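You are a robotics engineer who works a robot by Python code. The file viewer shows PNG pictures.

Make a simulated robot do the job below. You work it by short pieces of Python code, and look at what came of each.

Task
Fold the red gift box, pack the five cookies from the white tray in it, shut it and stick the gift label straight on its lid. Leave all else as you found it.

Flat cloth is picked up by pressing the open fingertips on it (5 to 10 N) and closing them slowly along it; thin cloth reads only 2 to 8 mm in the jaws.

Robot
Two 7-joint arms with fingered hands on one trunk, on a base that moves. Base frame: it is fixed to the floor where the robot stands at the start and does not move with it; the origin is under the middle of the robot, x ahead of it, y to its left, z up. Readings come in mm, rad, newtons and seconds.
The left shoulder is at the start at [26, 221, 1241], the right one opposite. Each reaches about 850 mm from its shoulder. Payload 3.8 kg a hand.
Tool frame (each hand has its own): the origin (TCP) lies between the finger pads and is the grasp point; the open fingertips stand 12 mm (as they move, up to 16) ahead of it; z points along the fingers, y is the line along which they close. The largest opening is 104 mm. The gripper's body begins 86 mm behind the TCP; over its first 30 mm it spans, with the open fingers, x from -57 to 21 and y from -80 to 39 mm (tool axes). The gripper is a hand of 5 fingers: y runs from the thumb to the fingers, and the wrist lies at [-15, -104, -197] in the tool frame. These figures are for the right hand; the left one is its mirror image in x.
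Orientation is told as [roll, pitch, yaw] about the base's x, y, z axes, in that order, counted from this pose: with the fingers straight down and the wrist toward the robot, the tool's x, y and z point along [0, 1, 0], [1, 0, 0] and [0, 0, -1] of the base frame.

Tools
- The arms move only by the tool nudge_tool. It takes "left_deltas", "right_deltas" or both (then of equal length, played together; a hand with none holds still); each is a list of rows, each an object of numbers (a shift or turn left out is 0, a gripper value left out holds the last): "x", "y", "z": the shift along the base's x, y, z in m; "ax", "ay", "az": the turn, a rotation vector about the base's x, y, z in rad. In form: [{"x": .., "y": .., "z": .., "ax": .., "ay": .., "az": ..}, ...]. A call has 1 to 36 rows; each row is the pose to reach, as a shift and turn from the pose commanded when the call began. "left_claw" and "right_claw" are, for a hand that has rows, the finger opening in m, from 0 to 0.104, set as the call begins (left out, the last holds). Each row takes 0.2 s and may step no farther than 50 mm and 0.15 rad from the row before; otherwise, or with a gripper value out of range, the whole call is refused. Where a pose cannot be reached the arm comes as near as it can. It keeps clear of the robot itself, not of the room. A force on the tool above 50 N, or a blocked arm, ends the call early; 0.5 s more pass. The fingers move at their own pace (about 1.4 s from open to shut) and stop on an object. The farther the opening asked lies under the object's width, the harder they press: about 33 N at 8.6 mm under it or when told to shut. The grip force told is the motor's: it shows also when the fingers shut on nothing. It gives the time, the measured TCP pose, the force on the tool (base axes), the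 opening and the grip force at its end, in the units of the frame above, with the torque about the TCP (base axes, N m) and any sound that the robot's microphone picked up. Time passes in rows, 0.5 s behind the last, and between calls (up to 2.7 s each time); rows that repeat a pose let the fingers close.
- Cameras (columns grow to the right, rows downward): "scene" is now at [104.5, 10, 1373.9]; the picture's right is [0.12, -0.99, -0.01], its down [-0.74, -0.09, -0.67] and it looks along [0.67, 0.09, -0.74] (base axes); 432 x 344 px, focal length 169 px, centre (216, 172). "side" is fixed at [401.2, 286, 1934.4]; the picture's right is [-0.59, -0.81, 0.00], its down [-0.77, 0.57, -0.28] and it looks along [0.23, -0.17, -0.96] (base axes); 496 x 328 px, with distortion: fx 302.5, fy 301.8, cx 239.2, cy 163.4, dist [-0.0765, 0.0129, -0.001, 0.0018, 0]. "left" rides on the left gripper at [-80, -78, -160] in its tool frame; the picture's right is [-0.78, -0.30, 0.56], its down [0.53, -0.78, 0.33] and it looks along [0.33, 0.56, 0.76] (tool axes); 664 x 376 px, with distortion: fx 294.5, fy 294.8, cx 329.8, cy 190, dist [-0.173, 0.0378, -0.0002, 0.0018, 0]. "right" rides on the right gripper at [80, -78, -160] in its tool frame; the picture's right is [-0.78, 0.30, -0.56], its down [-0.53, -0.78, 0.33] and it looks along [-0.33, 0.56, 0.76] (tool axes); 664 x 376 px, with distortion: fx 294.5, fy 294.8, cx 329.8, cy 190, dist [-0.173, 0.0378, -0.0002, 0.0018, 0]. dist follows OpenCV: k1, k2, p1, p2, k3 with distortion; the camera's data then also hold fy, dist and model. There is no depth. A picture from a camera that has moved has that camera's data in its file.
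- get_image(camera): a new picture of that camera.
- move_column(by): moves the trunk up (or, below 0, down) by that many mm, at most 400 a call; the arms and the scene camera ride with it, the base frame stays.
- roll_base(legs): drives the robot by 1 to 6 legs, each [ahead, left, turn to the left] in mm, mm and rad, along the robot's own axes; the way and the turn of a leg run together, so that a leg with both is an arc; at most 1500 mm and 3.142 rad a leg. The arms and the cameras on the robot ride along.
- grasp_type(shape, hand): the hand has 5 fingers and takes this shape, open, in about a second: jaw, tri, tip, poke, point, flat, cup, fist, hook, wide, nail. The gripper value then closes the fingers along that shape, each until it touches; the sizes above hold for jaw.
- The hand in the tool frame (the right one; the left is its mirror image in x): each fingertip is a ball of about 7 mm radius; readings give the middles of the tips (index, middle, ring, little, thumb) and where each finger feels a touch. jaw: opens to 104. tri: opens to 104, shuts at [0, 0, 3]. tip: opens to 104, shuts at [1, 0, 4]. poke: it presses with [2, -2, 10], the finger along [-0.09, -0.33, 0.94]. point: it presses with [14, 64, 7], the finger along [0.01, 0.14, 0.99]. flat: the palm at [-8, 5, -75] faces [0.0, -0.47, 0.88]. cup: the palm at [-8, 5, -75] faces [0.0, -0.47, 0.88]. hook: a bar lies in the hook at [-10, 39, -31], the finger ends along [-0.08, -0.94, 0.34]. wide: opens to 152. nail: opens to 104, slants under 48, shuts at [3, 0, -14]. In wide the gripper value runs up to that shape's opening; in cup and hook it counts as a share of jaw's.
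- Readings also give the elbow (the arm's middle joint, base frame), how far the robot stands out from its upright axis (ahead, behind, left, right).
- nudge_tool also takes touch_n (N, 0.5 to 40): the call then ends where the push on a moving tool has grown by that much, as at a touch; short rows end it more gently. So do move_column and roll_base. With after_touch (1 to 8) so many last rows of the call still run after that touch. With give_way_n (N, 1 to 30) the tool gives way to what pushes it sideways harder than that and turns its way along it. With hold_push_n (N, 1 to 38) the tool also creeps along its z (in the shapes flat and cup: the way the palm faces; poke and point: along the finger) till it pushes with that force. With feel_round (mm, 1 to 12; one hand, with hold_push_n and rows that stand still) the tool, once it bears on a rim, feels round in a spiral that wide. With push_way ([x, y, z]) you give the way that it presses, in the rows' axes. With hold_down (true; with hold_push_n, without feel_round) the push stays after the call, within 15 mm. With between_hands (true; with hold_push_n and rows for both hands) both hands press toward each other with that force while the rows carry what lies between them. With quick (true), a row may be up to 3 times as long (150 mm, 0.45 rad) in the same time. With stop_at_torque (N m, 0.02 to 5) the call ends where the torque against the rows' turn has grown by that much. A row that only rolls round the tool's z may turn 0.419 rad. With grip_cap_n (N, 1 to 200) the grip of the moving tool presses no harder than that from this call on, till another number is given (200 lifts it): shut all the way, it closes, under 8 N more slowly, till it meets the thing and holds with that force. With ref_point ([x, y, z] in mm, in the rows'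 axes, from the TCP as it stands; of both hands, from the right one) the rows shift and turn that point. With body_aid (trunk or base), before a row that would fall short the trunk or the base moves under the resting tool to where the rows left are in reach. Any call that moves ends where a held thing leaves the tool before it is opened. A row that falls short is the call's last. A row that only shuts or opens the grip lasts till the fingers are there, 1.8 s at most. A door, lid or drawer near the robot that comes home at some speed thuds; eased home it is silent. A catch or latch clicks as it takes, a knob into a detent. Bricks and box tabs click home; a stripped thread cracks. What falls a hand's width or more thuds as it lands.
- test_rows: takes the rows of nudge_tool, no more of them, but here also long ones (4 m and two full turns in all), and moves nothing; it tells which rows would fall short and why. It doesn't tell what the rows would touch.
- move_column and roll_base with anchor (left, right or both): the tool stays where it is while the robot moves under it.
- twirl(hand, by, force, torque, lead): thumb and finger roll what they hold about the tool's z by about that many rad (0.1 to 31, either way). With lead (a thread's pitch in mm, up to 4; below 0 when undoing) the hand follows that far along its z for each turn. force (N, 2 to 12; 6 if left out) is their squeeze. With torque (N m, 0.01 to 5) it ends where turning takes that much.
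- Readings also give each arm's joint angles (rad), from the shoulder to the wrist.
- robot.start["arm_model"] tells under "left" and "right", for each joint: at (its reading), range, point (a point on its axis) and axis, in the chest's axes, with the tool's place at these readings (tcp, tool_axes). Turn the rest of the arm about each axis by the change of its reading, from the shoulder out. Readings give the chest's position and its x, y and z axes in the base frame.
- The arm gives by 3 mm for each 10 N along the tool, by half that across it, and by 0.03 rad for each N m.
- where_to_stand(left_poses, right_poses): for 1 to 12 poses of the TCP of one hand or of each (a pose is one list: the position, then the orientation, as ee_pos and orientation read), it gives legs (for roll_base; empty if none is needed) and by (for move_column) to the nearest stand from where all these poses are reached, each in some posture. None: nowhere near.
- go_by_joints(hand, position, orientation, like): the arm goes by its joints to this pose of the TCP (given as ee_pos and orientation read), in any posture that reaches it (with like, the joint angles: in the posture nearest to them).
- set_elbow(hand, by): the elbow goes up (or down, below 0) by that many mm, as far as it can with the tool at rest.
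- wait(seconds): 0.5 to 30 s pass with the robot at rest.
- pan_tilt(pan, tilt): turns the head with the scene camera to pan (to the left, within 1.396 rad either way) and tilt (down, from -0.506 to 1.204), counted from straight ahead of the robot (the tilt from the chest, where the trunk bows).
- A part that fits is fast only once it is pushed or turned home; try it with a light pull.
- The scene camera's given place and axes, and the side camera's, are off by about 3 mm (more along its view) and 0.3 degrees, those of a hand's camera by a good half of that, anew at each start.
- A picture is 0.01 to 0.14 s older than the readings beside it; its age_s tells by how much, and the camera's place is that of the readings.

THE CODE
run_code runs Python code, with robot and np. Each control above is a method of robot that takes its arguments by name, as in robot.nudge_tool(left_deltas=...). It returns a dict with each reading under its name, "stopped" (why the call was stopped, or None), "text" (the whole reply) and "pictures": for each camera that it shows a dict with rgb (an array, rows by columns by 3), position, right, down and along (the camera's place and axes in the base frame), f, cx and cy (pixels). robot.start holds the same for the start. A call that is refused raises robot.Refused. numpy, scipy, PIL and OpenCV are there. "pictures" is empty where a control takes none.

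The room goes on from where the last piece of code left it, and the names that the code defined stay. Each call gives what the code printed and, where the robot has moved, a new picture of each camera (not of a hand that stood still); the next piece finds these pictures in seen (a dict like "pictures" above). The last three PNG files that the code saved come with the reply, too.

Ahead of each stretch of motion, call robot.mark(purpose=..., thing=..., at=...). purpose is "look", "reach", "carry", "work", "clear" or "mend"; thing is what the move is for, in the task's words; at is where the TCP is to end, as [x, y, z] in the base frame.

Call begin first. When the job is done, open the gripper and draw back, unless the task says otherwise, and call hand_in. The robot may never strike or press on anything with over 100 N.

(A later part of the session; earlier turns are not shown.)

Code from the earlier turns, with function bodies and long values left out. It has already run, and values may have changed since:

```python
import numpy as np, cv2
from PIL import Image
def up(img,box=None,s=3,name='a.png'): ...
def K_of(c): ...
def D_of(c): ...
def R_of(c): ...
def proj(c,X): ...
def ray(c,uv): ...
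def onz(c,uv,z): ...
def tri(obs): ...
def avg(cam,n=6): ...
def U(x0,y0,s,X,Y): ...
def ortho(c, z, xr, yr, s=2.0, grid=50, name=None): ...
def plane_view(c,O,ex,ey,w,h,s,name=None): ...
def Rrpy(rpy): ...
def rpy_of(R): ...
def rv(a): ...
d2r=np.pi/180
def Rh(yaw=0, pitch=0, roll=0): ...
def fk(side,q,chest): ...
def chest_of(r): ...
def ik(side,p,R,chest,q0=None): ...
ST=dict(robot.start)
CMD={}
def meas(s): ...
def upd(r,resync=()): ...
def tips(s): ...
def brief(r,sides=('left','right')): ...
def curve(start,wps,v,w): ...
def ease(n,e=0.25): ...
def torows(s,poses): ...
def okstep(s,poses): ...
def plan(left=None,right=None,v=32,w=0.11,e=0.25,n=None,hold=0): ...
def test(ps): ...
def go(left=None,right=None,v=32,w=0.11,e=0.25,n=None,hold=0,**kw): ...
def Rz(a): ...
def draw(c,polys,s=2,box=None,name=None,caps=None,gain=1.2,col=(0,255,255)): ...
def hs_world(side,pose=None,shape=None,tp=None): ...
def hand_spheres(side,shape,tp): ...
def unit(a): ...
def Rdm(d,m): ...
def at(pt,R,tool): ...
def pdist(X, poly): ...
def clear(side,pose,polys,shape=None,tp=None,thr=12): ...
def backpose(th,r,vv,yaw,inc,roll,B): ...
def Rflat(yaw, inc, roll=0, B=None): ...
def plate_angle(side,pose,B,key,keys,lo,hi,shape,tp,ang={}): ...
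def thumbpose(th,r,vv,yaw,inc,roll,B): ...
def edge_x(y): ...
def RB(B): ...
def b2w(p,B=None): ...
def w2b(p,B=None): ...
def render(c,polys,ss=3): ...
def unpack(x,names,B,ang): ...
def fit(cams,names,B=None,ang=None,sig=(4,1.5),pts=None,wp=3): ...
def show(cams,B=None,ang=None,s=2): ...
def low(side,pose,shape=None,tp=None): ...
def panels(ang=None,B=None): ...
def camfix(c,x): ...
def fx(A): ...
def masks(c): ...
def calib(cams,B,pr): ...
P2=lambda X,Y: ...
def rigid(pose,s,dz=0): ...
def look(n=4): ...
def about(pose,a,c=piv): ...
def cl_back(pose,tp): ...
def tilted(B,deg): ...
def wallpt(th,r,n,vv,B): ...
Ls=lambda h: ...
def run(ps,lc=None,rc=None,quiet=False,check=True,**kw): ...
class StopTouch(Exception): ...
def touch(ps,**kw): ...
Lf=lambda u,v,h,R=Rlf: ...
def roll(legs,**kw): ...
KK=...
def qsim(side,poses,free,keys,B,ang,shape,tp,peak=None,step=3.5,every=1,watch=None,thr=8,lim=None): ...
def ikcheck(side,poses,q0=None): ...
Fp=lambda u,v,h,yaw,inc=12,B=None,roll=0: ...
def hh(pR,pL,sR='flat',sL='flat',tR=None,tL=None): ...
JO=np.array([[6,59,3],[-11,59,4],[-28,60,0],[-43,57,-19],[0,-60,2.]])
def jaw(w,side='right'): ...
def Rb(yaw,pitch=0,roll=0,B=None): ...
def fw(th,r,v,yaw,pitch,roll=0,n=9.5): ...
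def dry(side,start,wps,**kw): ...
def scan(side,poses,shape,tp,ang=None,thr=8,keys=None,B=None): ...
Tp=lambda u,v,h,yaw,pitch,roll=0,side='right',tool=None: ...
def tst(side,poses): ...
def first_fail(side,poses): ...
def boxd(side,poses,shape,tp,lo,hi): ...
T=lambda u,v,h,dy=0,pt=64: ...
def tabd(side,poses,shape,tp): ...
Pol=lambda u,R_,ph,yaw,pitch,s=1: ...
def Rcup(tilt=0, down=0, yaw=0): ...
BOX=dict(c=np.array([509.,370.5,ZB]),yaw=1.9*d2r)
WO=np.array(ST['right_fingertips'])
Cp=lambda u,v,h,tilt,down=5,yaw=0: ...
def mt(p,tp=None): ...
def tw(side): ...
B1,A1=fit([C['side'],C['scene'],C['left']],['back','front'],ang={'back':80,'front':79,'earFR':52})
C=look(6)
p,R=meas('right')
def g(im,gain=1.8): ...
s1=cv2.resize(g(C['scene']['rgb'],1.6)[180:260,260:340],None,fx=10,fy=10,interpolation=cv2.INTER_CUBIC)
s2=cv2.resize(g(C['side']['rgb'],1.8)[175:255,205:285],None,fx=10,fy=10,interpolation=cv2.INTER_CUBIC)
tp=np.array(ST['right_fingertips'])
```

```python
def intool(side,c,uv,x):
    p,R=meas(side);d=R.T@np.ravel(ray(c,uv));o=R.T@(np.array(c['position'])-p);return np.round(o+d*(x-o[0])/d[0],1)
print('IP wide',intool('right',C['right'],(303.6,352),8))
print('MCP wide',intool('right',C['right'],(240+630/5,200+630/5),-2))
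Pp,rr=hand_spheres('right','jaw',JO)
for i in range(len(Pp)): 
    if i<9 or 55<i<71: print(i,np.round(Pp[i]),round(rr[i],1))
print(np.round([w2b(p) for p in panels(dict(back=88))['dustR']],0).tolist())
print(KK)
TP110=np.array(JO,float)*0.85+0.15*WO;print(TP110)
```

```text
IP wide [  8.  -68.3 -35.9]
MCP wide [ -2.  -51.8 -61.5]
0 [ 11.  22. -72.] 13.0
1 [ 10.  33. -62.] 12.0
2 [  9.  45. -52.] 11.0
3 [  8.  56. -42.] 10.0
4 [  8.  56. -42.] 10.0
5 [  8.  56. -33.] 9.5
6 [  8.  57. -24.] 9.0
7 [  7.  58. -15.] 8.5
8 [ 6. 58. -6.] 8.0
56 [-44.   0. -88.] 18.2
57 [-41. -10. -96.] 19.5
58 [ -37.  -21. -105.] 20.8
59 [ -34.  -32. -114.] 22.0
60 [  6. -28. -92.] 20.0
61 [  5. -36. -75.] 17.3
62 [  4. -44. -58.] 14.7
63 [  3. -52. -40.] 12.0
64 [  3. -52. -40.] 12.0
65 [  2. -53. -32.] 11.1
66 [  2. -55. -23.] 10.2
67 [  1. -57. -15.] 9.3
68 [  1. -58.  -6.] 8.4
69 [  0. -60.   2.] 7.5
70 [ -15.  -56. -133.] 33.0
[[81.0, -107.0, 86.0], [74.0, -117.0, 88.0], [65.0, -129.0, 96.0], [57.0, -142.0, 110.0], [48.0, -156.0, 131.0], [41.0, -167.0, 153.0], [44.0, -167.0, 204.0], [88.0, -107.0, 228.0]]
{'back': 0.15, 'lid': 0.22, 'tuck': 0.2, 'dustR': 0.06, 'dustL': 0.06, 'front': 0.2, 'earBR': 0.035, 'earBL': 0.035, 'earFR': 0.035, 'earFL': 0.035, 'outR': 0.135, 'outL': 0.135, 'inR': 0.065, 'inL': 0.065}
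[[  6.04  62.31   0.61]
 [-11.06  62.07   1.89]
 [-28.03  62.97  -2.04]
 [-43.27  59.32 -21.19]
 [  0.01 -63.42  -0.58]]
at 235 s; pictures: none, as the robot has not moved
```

```python
Th=lambda u,v,h,tilt,down=5,yaw=0,tp=TP110:at(b2w([u,v,h]),Rcup(tilt,down,yaw),tp[4])
TPn=np.array(ST['right_fingertips'],float)
A0=dict(back=79.5,front=76,earFR=70,dustR=36,lid=-1)
for yw,tl in [(-6,-8),(-10,-8),(-14,-8),(-10,-12),(-10,-4)]:
    cap=Th(-62,-112,104,tl,5,yw)
    mid=Th(-44,-112,112,(tl+5)/2-3,5,2)
    ps=dry('right',CMD['right'],[mid,cap],25) if False else plan(right=[mid,cap],v=20)['right']
    n=len(ps);tps=[TPn+(TP110-TPn)*min(1,(j+1)/3) for j in range(n)]
    print('==',yw,tl,n,mt(cap,TP110)[:4].tolist(),tst('right',ps))
    o,rest=qsim('right',[CMD['right']]+ps,['back','lid','dustR'],['back','lid','dustR'],BOX,{**A0,'back':66},'wide',[TPn]+tps,lim={'back':92},peak={'dustR':65},watch=['back','lid','dustR','earFR','earBR','front'],every=2)
```

```text
== -6 -8 4 [[61.3, -121.7, 127.3], [63.4, -122.1, 110.3], [66.1, -127.8, 94.0], [62.5, -148.0, 80.1]] ok
0 {'back': 59, 'lid': -1, 'dustR': 36} {'back': (-4, 39), 'earFR': (-8, 67), 'earBR': (-8, 38)} low 23
2 {'back': 66, 'lid': 0, 'dustR': 36} {'dustR': (1, 20), 'earBR': (1, 38)} low 61
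4 {'back': 66, 'lid': 0, 'dustR': 36} {'earBR': (-3, 39)} low 59
== -10 -8 5 [[60.4, -130.3, 127.3], [62.4, -130.9, 110.3], [64.7, -136.7, 94.0], [59.7, -156.6, 80.1]] ok
0 {'back': 59, 'lid': -1, 'dustR': 36} {'back': (-4, 39), 'earFR': (-8, 67), 'earBR': (-8, 38)} low 23
2 {'back': 66, 'lid': 0, 'dustR': 36} {'dustR': (1, 20), 'earBR': (-1, 38)} low 59
4 {'back': 66, 'lid': 0, 'dustR': 36} {'earBR': (-2, 39)} low 62
5 {'back': 66, 'lid': 0, 'dustR': 36} {'earBR': (-2, 39)} low 59
== -14 -8 6 [[58.8, -138.8, 127.3], [60.8, -139.5, 110.3], [62.7, -145.5, 94.0], [56.3, -165.0, 80.1]] ok
0 {'back': 59, 'lid': -1, 'dustR': 36} {'back': (-4, 39), 'earFR': (-8, 67), 'earBR': (-8, 38)} low 23
2 {'back': 66, 'lid': 0, 'dustR': 36} {'dustR': (1, 20), 'earBR': (-3, 37)} low 57
4 {'back': 66, 'lid': 0, 'dustR': 36} {'earBR': (0, 39)} low 63
6 {'back': 66, 'lid': 0, 'dustR': 36} {'earBR': (6, 39)} low 59
== -10 -12 5 [[58.6, -129.2, 135.8], [61.8, -130.0, 119.0], [65.2, -136.0, 103.0], [61.3, -156.1, 89.0]] ok
0 {'back': 59, 'lid': -1, 'dustR': 36} {'back': (-4, 39), 'earFR': (-8, 67), 'earBR': (-8, 38)} low 23
2 {'back': 66, 'lid': 0, 'dustR': 36} {'dustR': (1, 20), 'earBR': (1, 54)} low 61
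4 {'back': 66, 'lid': 0, 'dustR': 36} {'earBR': (5, 39)} low 66
5 {'back': 66, 'lid': 0, 'dustR': 36} {'earBR': (5, 39)} low 65
== -10 -4 5 [[61.5, -131.3, 118.6], [62.4, -131.7, 101.5], [63.6, -137.3, 85.0], [57.5, -157.0, 71.3]] ok
0 {'back': 59, 'lid': -1, 'dustR': 36} {'back': (-4, 39), 'earFR': (-8, 67), 'earBR': (-8, 38)} low 23
2 {'back': 66, 'lid': 0, 'dustR': 36} {'dustR': (1, 20), 'earBR': (-4, 38)} low 57
4 {'back': 66, 'lid': 0, 'dustR': 36} {'earBR': (-6, 39)} low 58
5 {'back': 66, 'lid': 0, 'dustR': 36} {'earBR': (-2, 39)} low 54
at 235 s; pictures: scene, side
```

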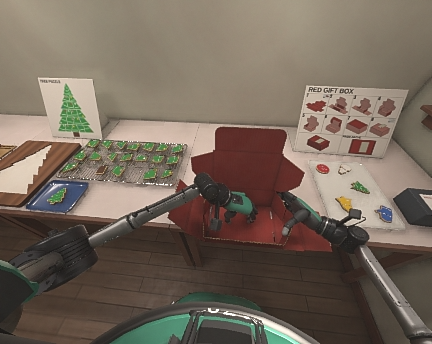

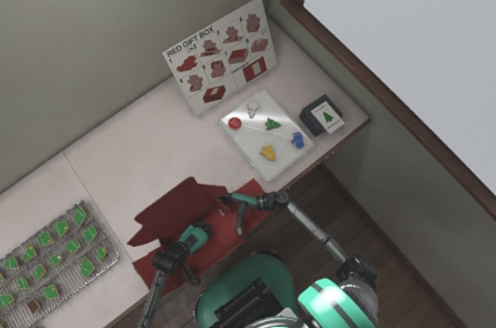

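```python
pre=(CMD['right'][0]+np.array([30,0,0]),CMD['right'][1])
for yw,tl in [(-10,-10),(-14,-10),(-18,-10),(-14,-14)]:
    cap=Th(-62,-112,104,tl,5,yw)
    mid=Th(-34,-112,108,-3,5,3)
    ps=plan(right=[mid,cap],v=18)['right']
    n=len(ps);tps=[TPn+(TP110-TPn)*min(1,(j+1)/3) for j in range(n)]
    print('==',yw,tl,n,mt(cap,TP110)[:4].tolist(),tst('right',ps))
    o,rest=qsim('right',[pre,CMD['right']]+ps,['back','lid','dustR'],['back','lid','dustR'],BOX,{**A0,'back':62},'wide',[TPn,TPn]+tps,lim={'back':92},peak={'dustR':65},watch=['back','lid','dustR','earFR','earBR','front'],every=1)
```

```text
== -10 -10 5 [[59.5, -129.8, 131.6], [62.2, -130.4, 114.6], [65.0, -136.4, 98.5], [60.6, -156.3, 84.6]] ok
0 {'back': 62, 'lid': -1, 'dustR': 36} {'back': (6, 7), 'lid': (1, 8), 'dustR': (1, 8), 'earFR': (0, 67), 'earBR': (8, 7)} low 23
1 {'back': 82, 'lid': 0, 'dustR': 36} {'back': (1, 7), 'lid': (4, 8), 'dustR': (5, 8), 'earFR': (-8, 67), 'earBR': (2, 7)} low 23
2 {'back': 81, 'lid': 5, 'dustR': 36} {'back': (3, 23), 'lid': (1, 8), 'dustR': (1, 8), 'earFR': (2, 67), 'earBR': (3, 23)} low 37
3 {'back': 81, 'lid': 10, 'dustR': 36} {'back': (2, 38), 'lid': (1, 9), 'dustR': (1, 24), 'earBR': (3, 38)} low 54
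4 {'back': 86, 'lid': 9, 'dustR': 36} {'back': (3, 39), 'lid': (1, 24), 'dustR': (1, 24), 'earBR': (5, 39)} low 59
5 {'back': 86, 'lid': 13, 'dustR': 46} {'lid': (8, 9), 'dustR': (1, 24)} low 62
6 {'back': 84, 'lid': 15, 'dustR': 58} {'dustR': (1, 9)} low 62
== -14 -10 6 [[58.0, -138.2, 131.6], [60.6, -139.1, 114.6], [63.0, -145.2, 98.5], [57.2, -164.8, 84.6]] ok
0 {'back': 62, 'lid': -1, 'dustR': 36} {'back': (6, 7), 'lid': (1, 8), 'dustR': (1, 8), 'earFR': (0, 67), 'earBR': (8, 7)} low 23
1 {'back': 82, 'lid': 0, 'dustR': 36} {'back': (1, 7), 'lid': (4, 8), 'dustR': (5, 8), 'earFR': (-8, 67), 'earBR': (2, 7)} low 23
2 {'back': 82, 'lid': 4, 'dustR': 36} {'back': (3, 23), 'lid': (1, 8), 'dustR': (1, 8), 'earFR': (0, 67), 'earBR': (3, 23)} low 35
3 {'back': 82, 'lid': 10, 'dustR': 36} {'back': (1, 38), 'lid': (1, 8), 'dustR': (1, 8), 'earBR': (2, 38)} low 52
4 {'back': 86, 'lid': 9, 'dustR': 36} {'back': (3, 39), 'lid': (1, 24), 'dustR': (1, 24), 'earBR': (4, 39)} low 58
5 {'back': 84, 'lid': 12, 'dustR': 41} {'back': (8, 39), 'lid': (5, 9), 'dustR': (1, 9)} low 61
6 {'back': 81, 'lid': 13, 'dustR': 53} {'dustR': (1, 9)} low 62
7 {'back': 73, 'lid': 10, 'dustR': 67} {'dustR': (1, 9)} low 62
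== -18 -10 7 [[55.9, -146.5, 131.6], [58.4, -147.5, 114.6], [60.4, -153.8, 98.5], [53.2, -173.0, 84.6]] ok
0 {'back': 62, 'lid': -1, 'dustR': 36} {'back': (6, 7), 'lid': (1, 8), 'dustR': (1, 8), 'earFR': (0, 67), 'earBR': (8, 7)} low 23
1 {'back': 82, 'lid': 0, 'dustR': 36} {'back': (1, 7), 'lid': (4, 8), 'dustR': (5, 8), 'earFR': (-8, 67), 'earBR': (2, 7)} low 23
2 {'back': 82, 'lid': 4, 'dustR': 36} {'back': (3, 23), 'lid': (1, 8), 'dustR': (1, 8), 'earFR': (-1, 67), 'earBR': (3, 22)} low 34
3 {'back': 82, 'lid': 9, 'dustR': 36} {'back': (2, 38), 'lid': (1, 8), 'dustR': (1, 8), 'earBR': (2, 38)} low 50
4 {'back': 85, 'lid': 9, 'dustR': 36} {'back': (3, 39), 'lid': (1, 24), 'dustR': (1, 24), 'earBR': (4, 39)} low 57
5 {'back': 83, 'lid': 12, 'dustR': 40} {'back': (5, 39), 'lid': (3, 9), 'dustR': (1, 9), 'earBR': (7, 39)} low 60
6 {'back': 80, 'lid': 12, 'dustR': 49} {'dustR': (1, 9)} low 61
7 {'back': 75, 'lid': 10, 'dustR': 60} {'dustR': (1, 9)} low 62
8 {'back': 62, 'lid': 7, 'dustR': 36} {} low 62
== -14 -14 6 [[56.0, -136.9, 140.0], [59.8, -138.1, 123.3], [63.3, -144.4, 107.5], [58.5, -164.3, 93.5]] ok
0 {'back': 62, 'lid': -1, 'dustR': 36} {'back': (6, 7), 'lid': (1, 8), 'dustR': (1, 8), 'earFR': (0, 67), 'earBR': (8, 7)} low 23
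1 {'back': 82, 'lid': 0, 'dustR': 36} {'back': (1, 7), 'lid': (4, 8), 'dustR': (5, 8), 'earFR': (-8, 67), 'earBR': (2, 7)} low 23
2 {'back': 82, 'lid': 4, 'dustR': 36} {'back': (3, 23), 'lid': (1, 8), 'dustR': (1, 8), 'earFR': (0, 67), 'earBR': (3, 23)} low 35
3 {'back': 82, 'lid': 10, 'dustR': 36} {'back': (2, 38), 'lid': (1, 8), 'dustR': (1, 8), 'earBR': (2, 38)} low 52
4 {'back': 85, 'lid': 9, 'dustR': 36} {'back': (4, 39), 'lid': (1, 24), 'dustR': (1, 24), 'earBR': (6, 39)} low 60
5 {'back': 83, 'lid': 14, 'dustR': 41} {'lid': (5, 9), 'dustR': (1, 9)} low 65
6 {'back': 82, 'lid': 14, 'dustR': 53} {'dustR': (1, 9)} low 67
7 {'back': 72, 'lid': 11, 'dustR': 70} {'dustR': (1, 9)} low 68
at 235 s; pictures: scene, side
```

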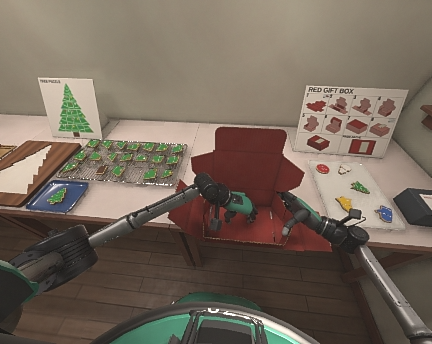

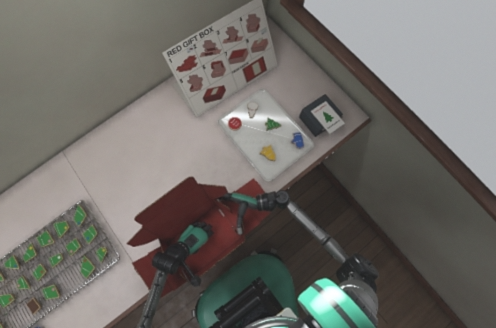

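```python
def wide(w):
    f=(w-104)/48;t=np.array(JO,float)*(1-f)+f*WO;t[:,2]+=4*1.3*f*(1-f);return t
TP120=wide(120);print(TP120)
A0=dict(back=79.5,front=78,earFR=66,dustR=36,lid=-1)
for yw,tl,ut in [(-3,-2,-61),(-1,-2,-60),(-3,-5,-61),(0,0,-58)]:
    cap=Th(ut,-119,102,tl,5,yw,TP120);land=Th(ut,-119,95,tl,5,yw,TP120)
    mid=Th(-44,-114,100,2,5,3,TP120)
    fin=Th(ut+19,-105,88,2,5,0,TP120)
    ps=plan(right=[mid,cap],v=14)['right']
    n=len(ps);tps=[TPn+(TP120-TPn)*min(1,(j+1)/2.2) for j in range(n)]
    print('==',yw,tl,n,mt(land,TP120)[:4].tolist(),mt(fin,TP120)[:4].tolist(),tst('right',ps+[land,fin]))
    o,rest=qsim('right',[pre,CMD['right']]+ps+[land,fin],['back','lid','dustR'],['back','lid','dustR'],BOX,{**A0,'back':64},'wide',[TPn,TPn]+tps+[TP120]*2,lim={'back':92},peak={'dustR':65},watch=['back','lid','dustR','earFR','earBR','front'],every=1)
```

```text
[[  6.1   66.37  -1.14]
 [-11.13  65.83   0.46]
 [-28.07  66.6   -3.38]
 [-43.6   62.17 -22.71]
 [  0.03 -67.6   -2.58]]
== -3 -2 4 [[72.6, -123.6, 105.6], [72.7, -123.5, 88.3], [73.8, -128.9, 71.8], [68.8, -149.3, 57.8]] [[92.1, -103.5, 89.3], [91.0, -103.4, 72.0], [91.1, -108.7, 55.4], [86.2, -129.3, 41.8]] ok
0 {'back': 64, 'lid': -1, 'dustR': 36} {'back': (7, 7), 'lid': (4, 8), 'dustR': (4, 8), 'earFR': (2, 66)} low 23
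1 {'back': 82, 'lid': 0, 'dustR': 36} {'back': (1, 7), 'lid': (4, 8), 'dustR': (5, 8), 'earFR': (-8, 67), 'earBR': (2, 7)} low 23
2 {'back': 83, 'lid': 3, 'dustR': 36} {'back': (2, 23), 'lid': (1, 8), 'dustR': (1, 8), 'earFR': (0, 67), 'earBR': (3, 23)} low 32
3 {'back': 87, 'lid': 2, 'dustR': 36} {'back': (1, 23), 'lid': (1, 24), 'dustR': (2, 24), 'earBR': (2, 23)} low 42
4 {'back': 89, 'lid': 3, 'dustR': 37} {'back': (1, 39), 'lid': (2, 24), 'dustR': (1, 24), 'earBR': (2, 39)} low 47
5 {'back': 88, 'lid': 5, 'dustR': 52} {'dustR': (1, 24), 'earBR': (5, 39)} low 49
6 {'back': 87, 'lid': 4, 'dustR': 57} {'back': (6, 24), 'dustR': (1, 24), 'earFR': (3, 68), 'earBR': (1, 24)} low 42
7 {'back': 60, 'lid': 8, 'dustR': 76} {'dustR': (1, 8), 'earFR': (0, 65), 'earBR': (-7, 22)} low 30
== -1 -2 4 [[73.7, -119.0, 105.6], [73.8, -118.9, 88.3], [75.0, -124.2, 71.8], [70.8, -144.7, 57.8]] [[93.1, -103.5, 89.3], [92.0, -103.4, 72.0], [92.1, -108.7, 55.4], [87.2, -129.3, 41.8]] ok
0 {'back': 64, 'lid': -1, 'dustR': 36} {'back': (7, 7), 'lid': (4, 8), 'dustR': (4, 8), 'earFR': (2, 66)} low 23
1 {'back': 82, 'lid': 0, 'dustR': 36} {'back': (1, 7), 'lid': (4, 8), 'dustR': (5, 8), 'earFR': (-8, 67), 'earBR': (2, 7)} low 23
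2 {'back': 83, 'lid': 3, 'dustR': 36} {'back': (2, 23), 'lid': (1, 8), 'dustR': (1, 8), 'earFR': (0, 67), 'earBR': (3, 23)} low 31
3 {'back': 87, 'lid': 2, 'dustR': 36} {'back': (1, 23), 'lid': (1, 24), 'dustR': (2, 24), 'earBR': (1, 23)} low 41
4 {'back': 91, 'lid': 2, 'dustR': 36} {'back': (1, 39), 'lid': (1, 24), 'dustR': (2, 24), 'earBR': (1, 39)} low 47
5 {'back': 92, 'lid': 6, 'dustR': 45} {'back': (2, 39), 'lid': (3, 24), 'dustR': (1, 24), 'earBR': (2, 39)} low 49
6 {'back': 90, 'lid': 13, 'dustR': 55} {'back': (0, 24), 'lid': (3, 9), 'dustR': (0, 24), 'earFR': (2, 67), 'earBR': (0, 24)} low 42
7 {'back': 71, 'lid': 76, 'dustR': 91} {'back': (-3, 39), 'lid': (-6, 9), 'dustR': (-4, 24), 'earFR': (1, 65), 'earBR': (-6, 38)} low 30
== -3 -5 4 [[71.9, -123.0, 112.5], [72.9, -122.9, 95.2], [74.8, -128.3, 78.8], [70.7, -148.8, 64.7]] [[92.1, -103.5, 89.3], [91.0, -103.4, 72.0], [91.1, -108.7, 55.4], [86.2, -129.3, 41.8]] ok
0 {'back': 64, 'lid': -1, 'dustR': 36} {'back': (7, 7), 'lid': (4, 8), 'dustR': (4, 8), 'earFR': (2, 66)} low 23
1 {'back': 82, 'lid': 0, 'dustR': 36} {'back': (1, 7), 'lid': (4, 8), 'dustR': (5, 8), 'earFR': (-8, 67), 'earBR': (2, 7)} low 23
2 {'back': 83, 'lid': 3, 'dustR': 36} {'back': (2, 23), 'lid': (1, 8), 'dustR': (1, 8), 'earFR': (0, 67), 'earBR': (2, 23)} low 32
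3 {'back': 87, 'lid': 2, 'dustR': 36} {'back': (1, 23), 'lid': (1, 24), 'dustR': (1, 24), 'earBR': (2, 23)} low 42
4 {'back': 89, 'lid': 4, 'dustR': 38} {'back': (1, 39), 'lid': (2, 24), 'dustR': (1, 24), 'earBR': (2, 39)} low 50
5 {'back': 89, 'lid': 8, 'dustR': 48} {'back': (7, 39), 'lid': (8, 9), 'dustR': (1, 24), 'earBR': (5, 39)} low 54
6 {'back': 89, 'lid': 7, 'dustR': 50} {'back': (7, 39), 'dustR': (1, 24), 'earFR': (3, 68), 'earBR': (5, 39)} low 47
7 {'back': 87, 'lid': 5, 'dustR': 36} {'back': (1, 23), 'lid': (1, 8), 'dustR': (2, 8), 'earFR': (0, 65), 'earBR': (1, 23)} low 30
== 0 0 4 [[76.0, -117.0, 100.9], [75.4, -117.0, 83.6], [76.2, -122.2, 67.1], [71.8, -142.9, 53.3]] [[95.1, -103.5, 89.3], [94.0, -103.4, 72.0], [94.1, -108.7, 55.4], [89.2, -129.3, 41.8]] ok
0 {'back': 64, 'lid': -1, 'dustR': 36} {'back': (7, 7), 'lid': (4, 8), 'dustR': (4, 8), 'earFR': (2, 66)} low 23
1 {'back': 82, 'lid': 0, 'dustR': 36} {'back': (1, 7), 'lid': (4, 8), 'dustR': (5, 8), 'earFR': (-8, 67), 'earBR': (2, 7)} low 23
2 {'back': 83, 'lid': 3, 'dustR': 36} {'back': (2, 23), 'lid': (1, 8), 'dustR': (1, 8), 'earFR': (0, 67), 'earBR': (3, 23)} low 31
3 {'back': 87, 'lid': 2, 'dustR': 36} {'back': (1, 23), 'lid': (1, 24), 'dustR': (2, 24), 'earBR': (1, 23)} low 40
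4 {'back': 91, 'lid': 2, 'dustR': 36} {'back': (1, 39), 'lid': (1, 24), 'dustR': (1, 24), 'earBR': (1, 39)} low 45
5 {'back': 92, 'lid': 9, 'dustR': 46} {'back': (0, 24), 'lid': (2, 24), 'dustR': (1, 24), 'earBR': (1, 39)} low 47
6 {'back': 94, 'lid': 5, 'dustR': 36} {'back': (-3, 24), 'lid': (2, 24), 'dustR': (2, 24), 'earFR': (2, 67), 'earBR': (-3, 24)} low 40
7 {'back': 85, 'lid': 6, 'dustR': 36} {'back': (1, 23), 'lid': (1, 8), 'dustR': (1, 8), 'earFR': (1, 65), 'earBR': (1, 23)} low 30
at 235 s; pictures: scene, side
```

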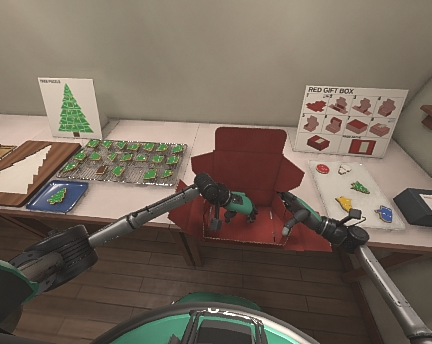

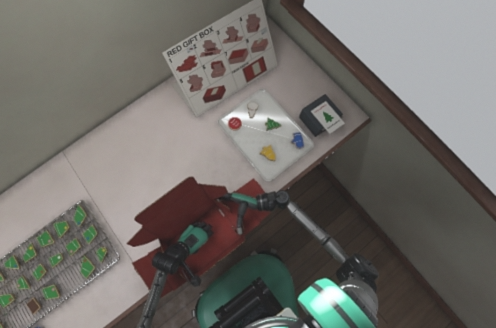

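```python
def thumbchain(w):
    t=wide(w)[4];a=(18+16*(w-104)/48)*d2r;d=np.array([0,np.sin(a),-np.cos(a)])
    a2=(26+8*(w-104)/48)*d2r;d2=np.array([0,np.sin(a2),-np.cos(a2)])
    P=[t+d*s for s in np.linspace(0,26,27)]+[t+d*26+d2*s for s in np.linspace(1,32,32)]
    return np.array(P),np.concatenate([np.linspace(7.5,11,27),np.linspace(11,12.5,32)])
def earpts(th,e):
    E=np.array([w2b(p) for p in panels(dict(front=th,earFR=e))['earFR']])
    return np.concatenate([np.linspace(E[4],E[3],49),np.linspace(E[3],E[2],29)[1:]]),E
def contact(pose,w,th,e,N=3.5,rest=(74,68)):
    P,rr=thumbchain(w);X=np.array([w2b(pose[0]+pose[1]@p) for p in P]);Q,E=earpts(th,e)
    dz=0
    for it in range(8):
        D=np.linalg.norm((X+[0,0,dz])[:,None]-Q[None],axis=2)-rr[:,None]-0.6;i,j=np.unravel_index(D.argmin(),D.shape);dz-=D.min()
    n=Q[j]-X[i]-[0,0,dz];n/=np.linalg.norm(n)
    c=np.array([-77.7,-113.8,0]);r=Q[j]-c;aw=np.array([0,1,0.]);ae=(E[4]-E[0])/np.linalg.norm(E[4]-E[0])
    Mw=200*(th-rest[0])*d2r+25;Me=35*(e-rest[1])*d2r
    f=np.linalg.solve(np.array([np.cross(aw,r),np.cross(ae,r),[0,0,-1]]),[Mw,Me,N]);f/=np.linalg.norm(f)
    return dict(dz=round(dz,1),thumb=int(i),edge=int(j),ang=round(np.degrees(np.arccos(n@f))),n=np.round(n,2).tolist(),f=np.round(f,2).tolist(),Q=np.round(Q[j]).tolist())
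print('old',[ (e,contact(Cp(91,-100,79,7.3,5,6),152,71,e,4.6,(71,e))) for e in (66,70,74)],sep='\n')
for w,yw,tl,dn,ut,vt in [(132,4,7,5,-61,-119),(132,2,7,2,-61,-114),(138,4,7,3,-67,-119),(138,2,7,3,-67,-114),(120,-3,-5,5,-61,-119),(120,-3,-5,0,-61,-119)]:
    print('==',w,yw,tl,dn,ut,vt,mt(Th(ut,vt,95,tl,dn,yw,wide(w)),wide(w))[0])
    for th,e in [(75,62),(75,70),(78,62),(78,70),(80,66)]:
        print('  ',th,e,contact(Th(ut,vt,95,tl,dn,yw,wide(w)),w,th,e,rest=(th,e)))
    print('   end',contact(Th(ut+20,vt+13,87,4,dn,yw,wide(w)),w,90,86))
```

```text
old
[(66, {'dz': np.float64(6.2), 'thumb': 22, 'edge': 51, 'ang': 10, 'n': [-0.15, 0.04, -0.99], 'f': [-0.15, 0.2, -0.97], 'Q': [-59.0, -135.0, 89.0]}), (70, {'dz': np.float64(6.5), 'thumb': 18, 'edge': 48, 'ang': 4, 'n': [-0.06, 0.15, -0.99], 'f': [-0.13, 0.16, -0.98], 'Q': [-60.0, -130.0, 90.0]}), (74, {'dz': np.float64(6.1), 'thumb': 16, 'edge': 48, 'ang': 20, 'n': [0.16, 0.31, -0.94], 'f': [-0.14, 0.13, -0.98], 'Q': [-60.0, -127.0, 90.0]})]
== 132 4 7 5 -61 -119 [  83.5 -108.2   83.3]
   75 62 {'dz': np.float64(1.8), 'thumb': 22, 'edge': 53, 'ang': 18, 'n': [-0.26, -0.08, -0.96], 'f': [-0.2, 0.23, -0.95], 'Q': [-53.0, -139.0, 87.0]}
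   75 70 {'dz': np.float64(3.2), 'thumb': 14, 'edge': 48, 'ang': 9, 'n': [-0.05, 0.06, -1.0], 'f': [-0.18, 0.15, -0.97], 'Q': [-54.0, -130.0, 89.0]}
   78 62 {'dz': np.float64(1.9), 'thumb': 21, 'edge': 48, 'ang': 10, 'n': [-0.2, 0.04, -0.98], 'f': [-0.2, 0.21, -0.96], 'Q': [-52.0, -137.0, 87.0]}
   78 70 {'dz': np.float64(1.4), 'thumb': 17, 'edge': 48, 'ang': 29, 'n': [0.25, 0.3, -0.92], 'f': [-0.23, 0.15, -0.96], 'Q': [-50.0, -130.0, 87.0]}
   80 66 {'dz': np.float64(0.6), 'thumb': 20, 'edge': 48, 'ang': 30, 'n': [0.26, 0.24, -0.94], 'f': [-0.25, 0.18, -0.95], 'Q': [-48.0, -134.0, 86.0]}
   end {'dz': np.float64(2.0), 'thumb': 14, 'edge': 43, 'ang': 11, 'n': [-0.06, 0.11, -0.99], 'f': [-0.25, 0.09, -0.97], 'Q': [-34.0, -117.0, 80.0]}
== 132 2 7 2 -61 -114 [  83.7 -107.6   83.3]
   75 62 {'dz': np.float64(3.0), 'thumb': 26, 'edge': 53, 'ang': 25, 'n': [-0.36, -0.17, -0.92], 'f': [-0.2, 0.23, -0.95], 'Q': [-53.0, -139.0, 87.0]}
   75 70 {'dz': np.float64(4.4), 'thumb': 20, 'edge': 49, 'ang': 5, 'n': [-0.19, 0.07, -0.98], 'f': [-0.19, 0.16, -0.97], 'Q': [-53.0, -131.0, 88.0]}
   78 62 {'dz': np.float64(3.2), 'thumb': 26, 'edge': 48, 'ang': 14, 'n': [-0.34, 0.01, -0.94], 'f': [-0.2, 0.21, -0.96], 'Q': [-52.0, -137.0, 87.0]}
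   78 70 {'dz': np.float64(3.5), 'thumb': 22, 'edge': 48, 'ang': 18, 'n': [0.06, 0.26, -0.97], 'f': [-0.23, 0.15, -0.96], 'Q': [-50.0, -130.0, 87.0]}
   80 66 {'dz': np.float64(2.8), 'thumb': 25, 'edge': 48, 'ang': 19, 'n': [0.08, 0.2, -0.98], 'f': [-0.25, 0.18, -0.95], 'Q': [-48.0, -134.0, 86.0]}
   end {'dz': np.float64(3.3), 'thumb': 20, 'edge': 46, 'ang': 16, 'n': [-0.01, 0.13, -0.99], 'f': [-0.28, 0.08, -0.96], 'Q': [-31.0, -117.0, 80.0]}
== 138 4 7 3 -67 -119 [  83.  -107.2   82.6]
   75 62 {'dz': np.float64(4.0), 'thumb': 22, 'edge': 48, 'ang': 8, 'n': [-0.17, 0.08, -0.98], 'f': [-0.15, 0.21, -0.97], 'Q': [-57.0, -137.0, 88.0]}
   75 70 {'dz': np.float64(3.3), 'thumb': 18, 'edge': 48, 'ang': 29, 'n': [0.28, 0.35, -0.89], 'f': [-0.18, 0.15, -0.97], 'Q': [-54.0, -130.0, 89.0]}
   78 62 {'dz': np.float64(2.9), 'thumb': 24, 'edge': 48, 'ang': 19, 'n': [0.14, 0.22, -0.96], 'f': [-0.2, 0.21, -0.96], 'Q': [-52.0, -137.0, 87.0]}
   78 70 {'dz': np.float64(0.5), 'thumb': 15, 'edge': 41, 'ang': 28, 'n': [0.26, 0.36, -0.9], 'f': [-0.16, 0.13, -0.98], 'Q': [-56.0, -128.0, 86.0]}
   80 66 {'dz': np.float64(-0.0), 'thumb': 18, 'edge': 41, 'ang': 29, 'n': [0.27, 0.33, -0.91], 'f': [-0.19, 0.16, -0.97], 'Q': [-54.0, -131.0, 85.0]}
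   end {'dz': np.float64(2.8), 'thumb': 14, 'edge': 38, 'ang': 10, 'n': [-0.01, 0.12, -0.99], 'f': [-0.19, 0.09, -0.98], 'Q': [-39.0, -116.0, 80.0]}
== 138 2 7 3 -67 -114 [  83.3 -107.5   82.6]
   75 62 {'dz': np.float64(4.3), 'thumb': 26, 'edge': 48, 'ang': 16, 'n': [-0.29, -0.03, -0.96], 'f': [-0.15, 0.21, -0.97], 'Q': [-57.0, -137.0, 88.0]}
   75 70 {'dz': np.float64(4.6), 'thumb': 22, 'edge': 48, 'ang': 18, 'n': [0.13, 0.22, -0.97], 'f': [-0.18, 0.15, -0.97], 'Q': [-54.0, -130.0, 89.0]}
   78 62 {'dz': np.float64(3.6), 'thumb': 28, 'edge': 48, 'ang': 13, 'n': [0.01, 0.12, -0.99], 'f': [-0.2, 0.21, -0.96], 'Q': [-52.0, -137.0, 87.0]}
   78 70 {'dz': np.float64(2.1), 'thumb': 22, 'edge': 45, 'ang': 30, 'n': [0.29, 0.32, -0.9], 'f': [-0.2, 0.15, -0.97], 'Q': [-52.0, -129.0, 87.0]}
   80 66 {'dz': np.float64(1.5), 'thumb': 26, 'edge': 45, 'ang': 30, 'n': [0.25, 0.34, -0.9], 'f': [-0.22, 0.17, -0.96], 'Q': [-51.0, -132.0, 86.0]}
   end {'dz': np.float64(3.4), 'thumb': 20, 'edge': 40, 'ang': 8, 'n': [-0.07, 0.14, -0.99], 'f': [-0.21, 0.09, -0.97], 'Q': [-37.0, -117.0, 80.0]}
== 120 -3 -5 5 -61 -119 [  71.9 -123.   112.5]
   75 62 {'dz': np.float64(1.1), 'thumb': 18, 'edge': 48, 'ang': 17, 'n': [-0.2, -0.08, -0.98], 'f': [-0.15, 0.21, -0.97], 'Q': [-57.0, -137.0, 88.0]}
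   75 70 {'dz': np.float64(1.7), 'thumb': 13, 'edge': 48, 'ang': 24, 'n': [0.23, 0.07, -0.97], 'f': [-0.18, 0.15, -0.97], 'Q': [-54.0, -130.0, 89.0]}
   78 62 {'dz': np.float64(-0.0), 'thumb': 20, 'edge': 48, 'ang': 22, 'n': [0.16, 0.1, -0.98], 'f': [-0.2, 0.21, -0.96], 'Q': [-52.0, -137.0, 87.0]}
   78 70 {'dz': np.float64(-0.6), 'thumb': 11, 'edge': 42, 'ang': 22, 'n': [0.2, 0.1, -0.98], 'f': [-0.17, 0.14, -0.98], 'Q': [-55.0, -128.0, 86.0]}
   80 66 {'dz': np.float64(-1.6), 'thumb': 13, 'edge': 40, 'ang': 18, 'n': [0.13, 0.09, -0.99], 'f': [-0.18, 0.15, -0.97], 'Q': [-55.0, -130.0, 85.0]}
   end {'dz': np.float64(2.0), 'thumb': 12, 'edge': 40, 'ang': 9, 'n': [-0.06, 0.06, -1.0], 'f': [-0.21, 0.09, -0.97], 'Q': [-37.0, -117.0, 80.0]}
== 120 -3 -5 0 -61 -119 [  71.8 -124.5  112.7]
   75 62 {'dz': np.float64(2.6), 'thumb': 19, 'edge': 48, 'ang': 12, 'n': [-0.23, 0.02, -0.97], 'f': [-0.15, 0.21, -0.97], 'Q': [-57.0, -137.0, 88.0]}
   75 70 {'dz': np.float64(2.7), 'thumb': 14, 'edge': 48, 'ang': 21, 'n': [0.19, 0.17, -0.97], 'f': [-0.18, 0.15, -0.97], 'Q': [-54.0, -130.0, 89.0]}
   78 62 {'dz': np.float64(1.6), 'thumb': 21, 'edge': 48, 'ang': 19, 'n': [0.13, 0.19, -0.97], 'f': [-0.2, 0.21, -0.96], 'Q': [-52.0, -137.0, 87.0]}
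   78 70 {'dz': np.float64(0.3), 'thumb': 12, 'edge': 43, 'ang': 25, 'n': [0.26, 0.16, -0.95], 'f': [-0.18, 0.14, -0.97], 'Q': [-54.0, -129.0, 87.0]}
   80 66 {'dz': np.float64(-0.6), 'thumb': 14, 'edge': 41, 'ang': 21, 'n': [0.19, 0.15, -0.97], 'f': [-0.19, 0.16, -0.97], 'Q': [-54.0, -131.0, 85.0]}
   end {'dz': np.float64(3.0), 'thumb': 13, 'edge': 40, 'ang': 8, 'n': [-0.09, 0.16, -0.98], 'f': [-0.21, 0.09, -0.97], 'Q': [-37.0, -117.0, 80.0]}
at 235 s; pictures: none, as the robot has not moved
```

```python
pl=panels(dict(back=91,outL=90,inL=0))
for k in pl:
    if k.endswith('L'): print(k,np.round([w2b(p) for p in pl[k]],1).tolist())
A0=dict(back=79.5,front=78,earFR=66,dustR=36,lid=-1)
Tw=lambda u,v,h,tilt,down=5,yaw=0:at(b2w([u,v,h]),Rcup(tilt,down,yaw),WO[4])
wps=[Tw(-66,-119,101,3,5,5),Tw(-84,-122,101,-3,5,0),Tw(-102,-121,92,-7,5,-3),Tw(-103,-113,80,-10,5,-6),Tw(-92,-112,79,-9,5,-5),Tw(-84,-112,77,-7,5,-1),Tw(-83,-112,74,-1,5,0)]
for p in wps: print(mt(p,WO)[:4].tolist())
print(tst('right',wps))
o,rest=qsim('right',[pre,CMD['right']]+wps,['back','lid','dustR','front'],['back','lid','dustR','front'],BOX,{**A0,'back':64},'wide',WO,lim={'back':92,'front':92},peak={'dustR':65},watch=['back','lid','dustR','earFR','earBR','front'],every=1)
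```

```text
earBL [[77.6, 113.8, 3.5], [7.0, 134.1, 2.3], [5.9, 134.1, 65.3], [29.7, 127.2, 78.7], [76.3, 113.8, 82.0]]
dustL [[76.2, 107.5, 86.0], [76.2, 119.5, 88.0], [76.2, 134.5, 95.0], [76.2, 150.5, 109.0], [76.2, 167.5, 129.0], [76.2, 181.0, 151.0], [76.2, 181.0, 202.0], [76.2, 107.5, 228.0]]
earFL [[-78.8, 113.8, 3.3], [-10.6, 129.1, 26.1], [-30.6, 129.1, 85.9], [-57.9, 123.9, 90.4], [-103.7, 113.8, 77.8]]
outL [[79.0, 117.5, 0.0], [79.0, 117.5, 85.0], [-79.0, 117.5, 85.0], [-79.0, 117.5, 0.0]]
brL [[74.5, 117.5, 85.0], [74.5, 117.5, 91.5], [-74.5, 117.5, 91.5], [-74.5, 117.5, 85.0]]
inL [[74.5, 117.5, 91.5], [71.0, 117.5, 172.5], [-71.0, 117.5, 172.5], [-74.5, 117.5, 91.5]]
[[97.2, -102.6, 98.4], [94.6, -101.6, 80.7], [94.4, -106.6, 64.2], [88.2, -128.5, 49.8]]
[[79.4, -118.4, 115.5], [78.7, -117.2, 97.6], [79.9, -122.1, 81.2], [73.4, -143.5, 66.0]]
[[59.9, -124.9, 117.8], [60.6, -123.7, 99.9], [62.7, -128.8, 83.6], [56.3, -149.9, 68.1]]
[[57.0, -124.5, 114.2], [58.6, -123.4, 96.3], [61.3, -128.6, 80.2], [54.8, -149.5, 64.4]]
[[68.7, -121.0, 110.4], [70.0, -119.8, 92.5], [72.5, -125.0, 76.4], [66.1, -146.0, 60.6]]
[[78.0, -110.3, 102.8], [78.6, -109.0, 84.9], [80.8, -114.0, 68.6], [75.2, -135.3, 53.1]]
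[[80.8, -108.9, 82.8], [79.5, -107.7, 64.9], [80.1, -112.6, 48.5], [73.1, -134.0, 33.6]]
ok
0 {'back': 64, 'lid': -1, 'dustR': 36, 'front': 78} {'back': (6, 7), 'lid': (3, 8), 'dustR': (3, 8), 'earFR': (5, 66), 'earBR': (7, 7)} low 23
1 {'back': 83, 'lid': 0, 'dustR': 36, 'front': 78} {'back': (1, 7), 'lid': (4, 8), 'dustR': (4, 8), 'earFR': (-6, 67), 'earBR': (1, 7)} low 23
2 {'back': 85, 'lid': 0, 'dustR': 36, 'front': 78} {'back': (1, 22), 'lid': (1, 8), 'dustR': (2, 8), 'earFR': (7, 67), 'earBR': (1, 38)} low 40
3 {'back': 91, 'lid': 2, 'dustR': 36, 'front': 78} {'back': (1, 39), 'lid': (2, 24), 'dustR': (1, 24), 'earBR': (2, 39)} low 49
4 {'back': 91, 'lid': 9, 'dustR': 61, 'front': 78} {'dustR': (1, 24), 'earBR': (3, 39), 'front': (6, 69)} low 47
5 {'back': 64, 'lid': 6, 'dustR': 65, 'front': 80} {'earFR': (2, 68), 'earBR': (-5, 38), 'front': (1, 68)} low 40
6 {'back': 64, 'lid': 6, 'dustR': 44, 'front': 88} {'earFR': (1, 68), 'earBR': (-5, 39), 'front': (1, 68)} low 38
7 {'back': 64, 'lid': 6, 'dustR': 44, 'front': 93} {'earFR': (0, 68), 'earBR': (-7, 22), 'front': (-1, 68)} low 32
8 {'back': 64, 'lid': 6, 'dustR': 44, 'front': 93} {'earFR': (-1, 68), 'earBR': (-8, 22), 'front': (-1, 68)} low 19
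at 235 s; pictures: scene, side
```

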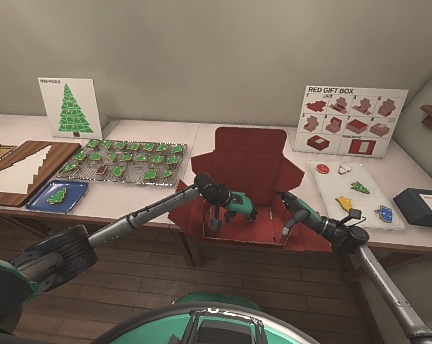

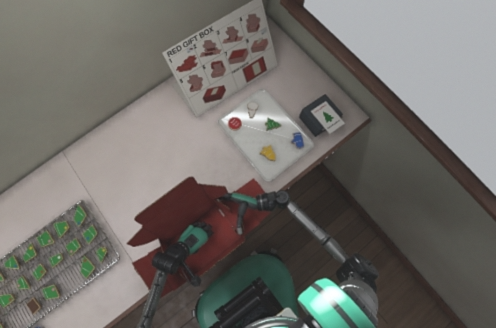

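```python
TPN=np.array([[6.7,83.1,-13.7],[-11.2,83.2,-13.5],[-27.8,83.2,-16.8],[-44.4,76.2,-34.9],[0.1,-82.8,-15.2]])
Tw=lambda u,v,h,tilt,down=5,yaw=0:at(b2w([u,v,h]),Rcup(tilt,down,yaw),TPN[4])
rows=[Tw(-63,-117,99,5,5,6),Tw(-72,-120,104,0,5,2),Tw(-90,-124,102,-4,5,-3),Tw(-102,-125,91,-7,5,-5),Tw(-103,-121,81,-10,5,-7),Tw(-102.5,-113,79,-10,5,-10),Tw(-96,-111.5,78,-10,5,-9),Tw(-90,-111.5,77,-10,5,-7)]
for p in rows: print(mt(p,TPN)[:4].tolist(), clear('right',p,{k:v for k,v in panels(dict(front=78,earFR=64)).items() if k in('front','earFR')},'wide',TPN,6))
print(tst('right',rows),okstep('right',rows))
robot.mark(purpose='mend',thing='red gift box',at=np.round(rows[-1][0]).tolist())
r=run({'right':rows})
print(mt(meas('right'),np.array(ST['right_fingertips'])), tw('right'))
C=look(2)
B1,A1=fit([C['side'],C['scene']],['back','lid','front','dustR'],ang={'back':85,'front':85,'earFR':66,'dustR':42,'lid':2})
show(C,B1,A1)
```

```text
[[101.9, -98.9, 91.0], [100.5, -100.4, 73.2], [99.6, -105.2, 57.0], [93.3, -125.4, 42.7]] {'earFR': (4.6, 66)}
[[93.7, -112.1, 110.4], [93.9, -113.5, 92.6], [94.0, -118.2, 76.3], [87.7, -137.9, 61.4]] {}
[[75.0, -129.6, 120.0], [76.2, -131.0, 102.2], [77.2, -135.8, 85.9], [70.3, -155.0, 70.5]] {}
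[[61.6, -135.5, 117.5], [63.7, -137.0, 99.8], [65.3, -141.9, 83.7], [58.7, -160.9, 68.0]] {}
[[58.6, -136.2, 116.0], [61.6, -138.0, 98.5], [63.9, -143.0, 82.5], [57.5, -161.9, 66.6]] {'front': (2.7, 69), 'earFR': (3.5, 69)}
[[58.1, -136.7, 114.0], [61.0, -138.5, 96.5], [63.0, -143.7, 80.5], [55.7, -162.3, 64.6]] {'front': (-0.6, 68), 'earFR': (0.1, 68)}
[[65.0, -132.4, 113.0], [67.9, -134.2, 95.5], [70.0, -139.3, 79.5], [63.0, -158.0, 63.6]] {'front': (-5.8, 69), 'earFR': (-4.7, 69)}
[[71.6, -126.7, 112.0], [74.6, -128.5, 94.5], [76.9, -133.5, 78.5], [70.5, -152.4, 62.6]] {'front': (-3.5, 69), 'earFR': (-7.1, 68)}
ok True
t 237.4 stopped: None
  right pos [505.1 262.9 894.7] rpy [1.484, -0.17, -0.07] F [-0.6, -4.5, 3.5] M [-0.08, 0.21, 0.2] w 151.4 g 0.0 cmd-meas [-0.54  3.06 -1.5 ]
   | left_still pressing with: 10
   | left_touch: [[-9.1, 37.6, 11.8], [7.0, 34.0, 11.5], -, -, [-3.8, -39.6, 11.1]]
   | right_touch: [[7.2, 77.5, -9.5], -, -, -, [0.1, -70.3, -17.1]]
   | right joints allow a turn about the tool's z of: [3.665, -2.443]
[[  70.8 -129.   112.9]
 [  75.2 -131.    95.6]
 [  77.1 -135.9   80.3]
 [  71.7 -156.2   62.7]
 [ -90.4 -114.4   80.9]] [[67.2, -124.6, 112.4], None, None, None, [-77.5, -118.2, 81.1]]
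{'back': 84.1, 'lid': 3.8, 'front': 88.6, 'dustR': 49.2}
at 237 s; pictures: scene, right, side, left_o.png, right_o.png, fixed_o.png
```

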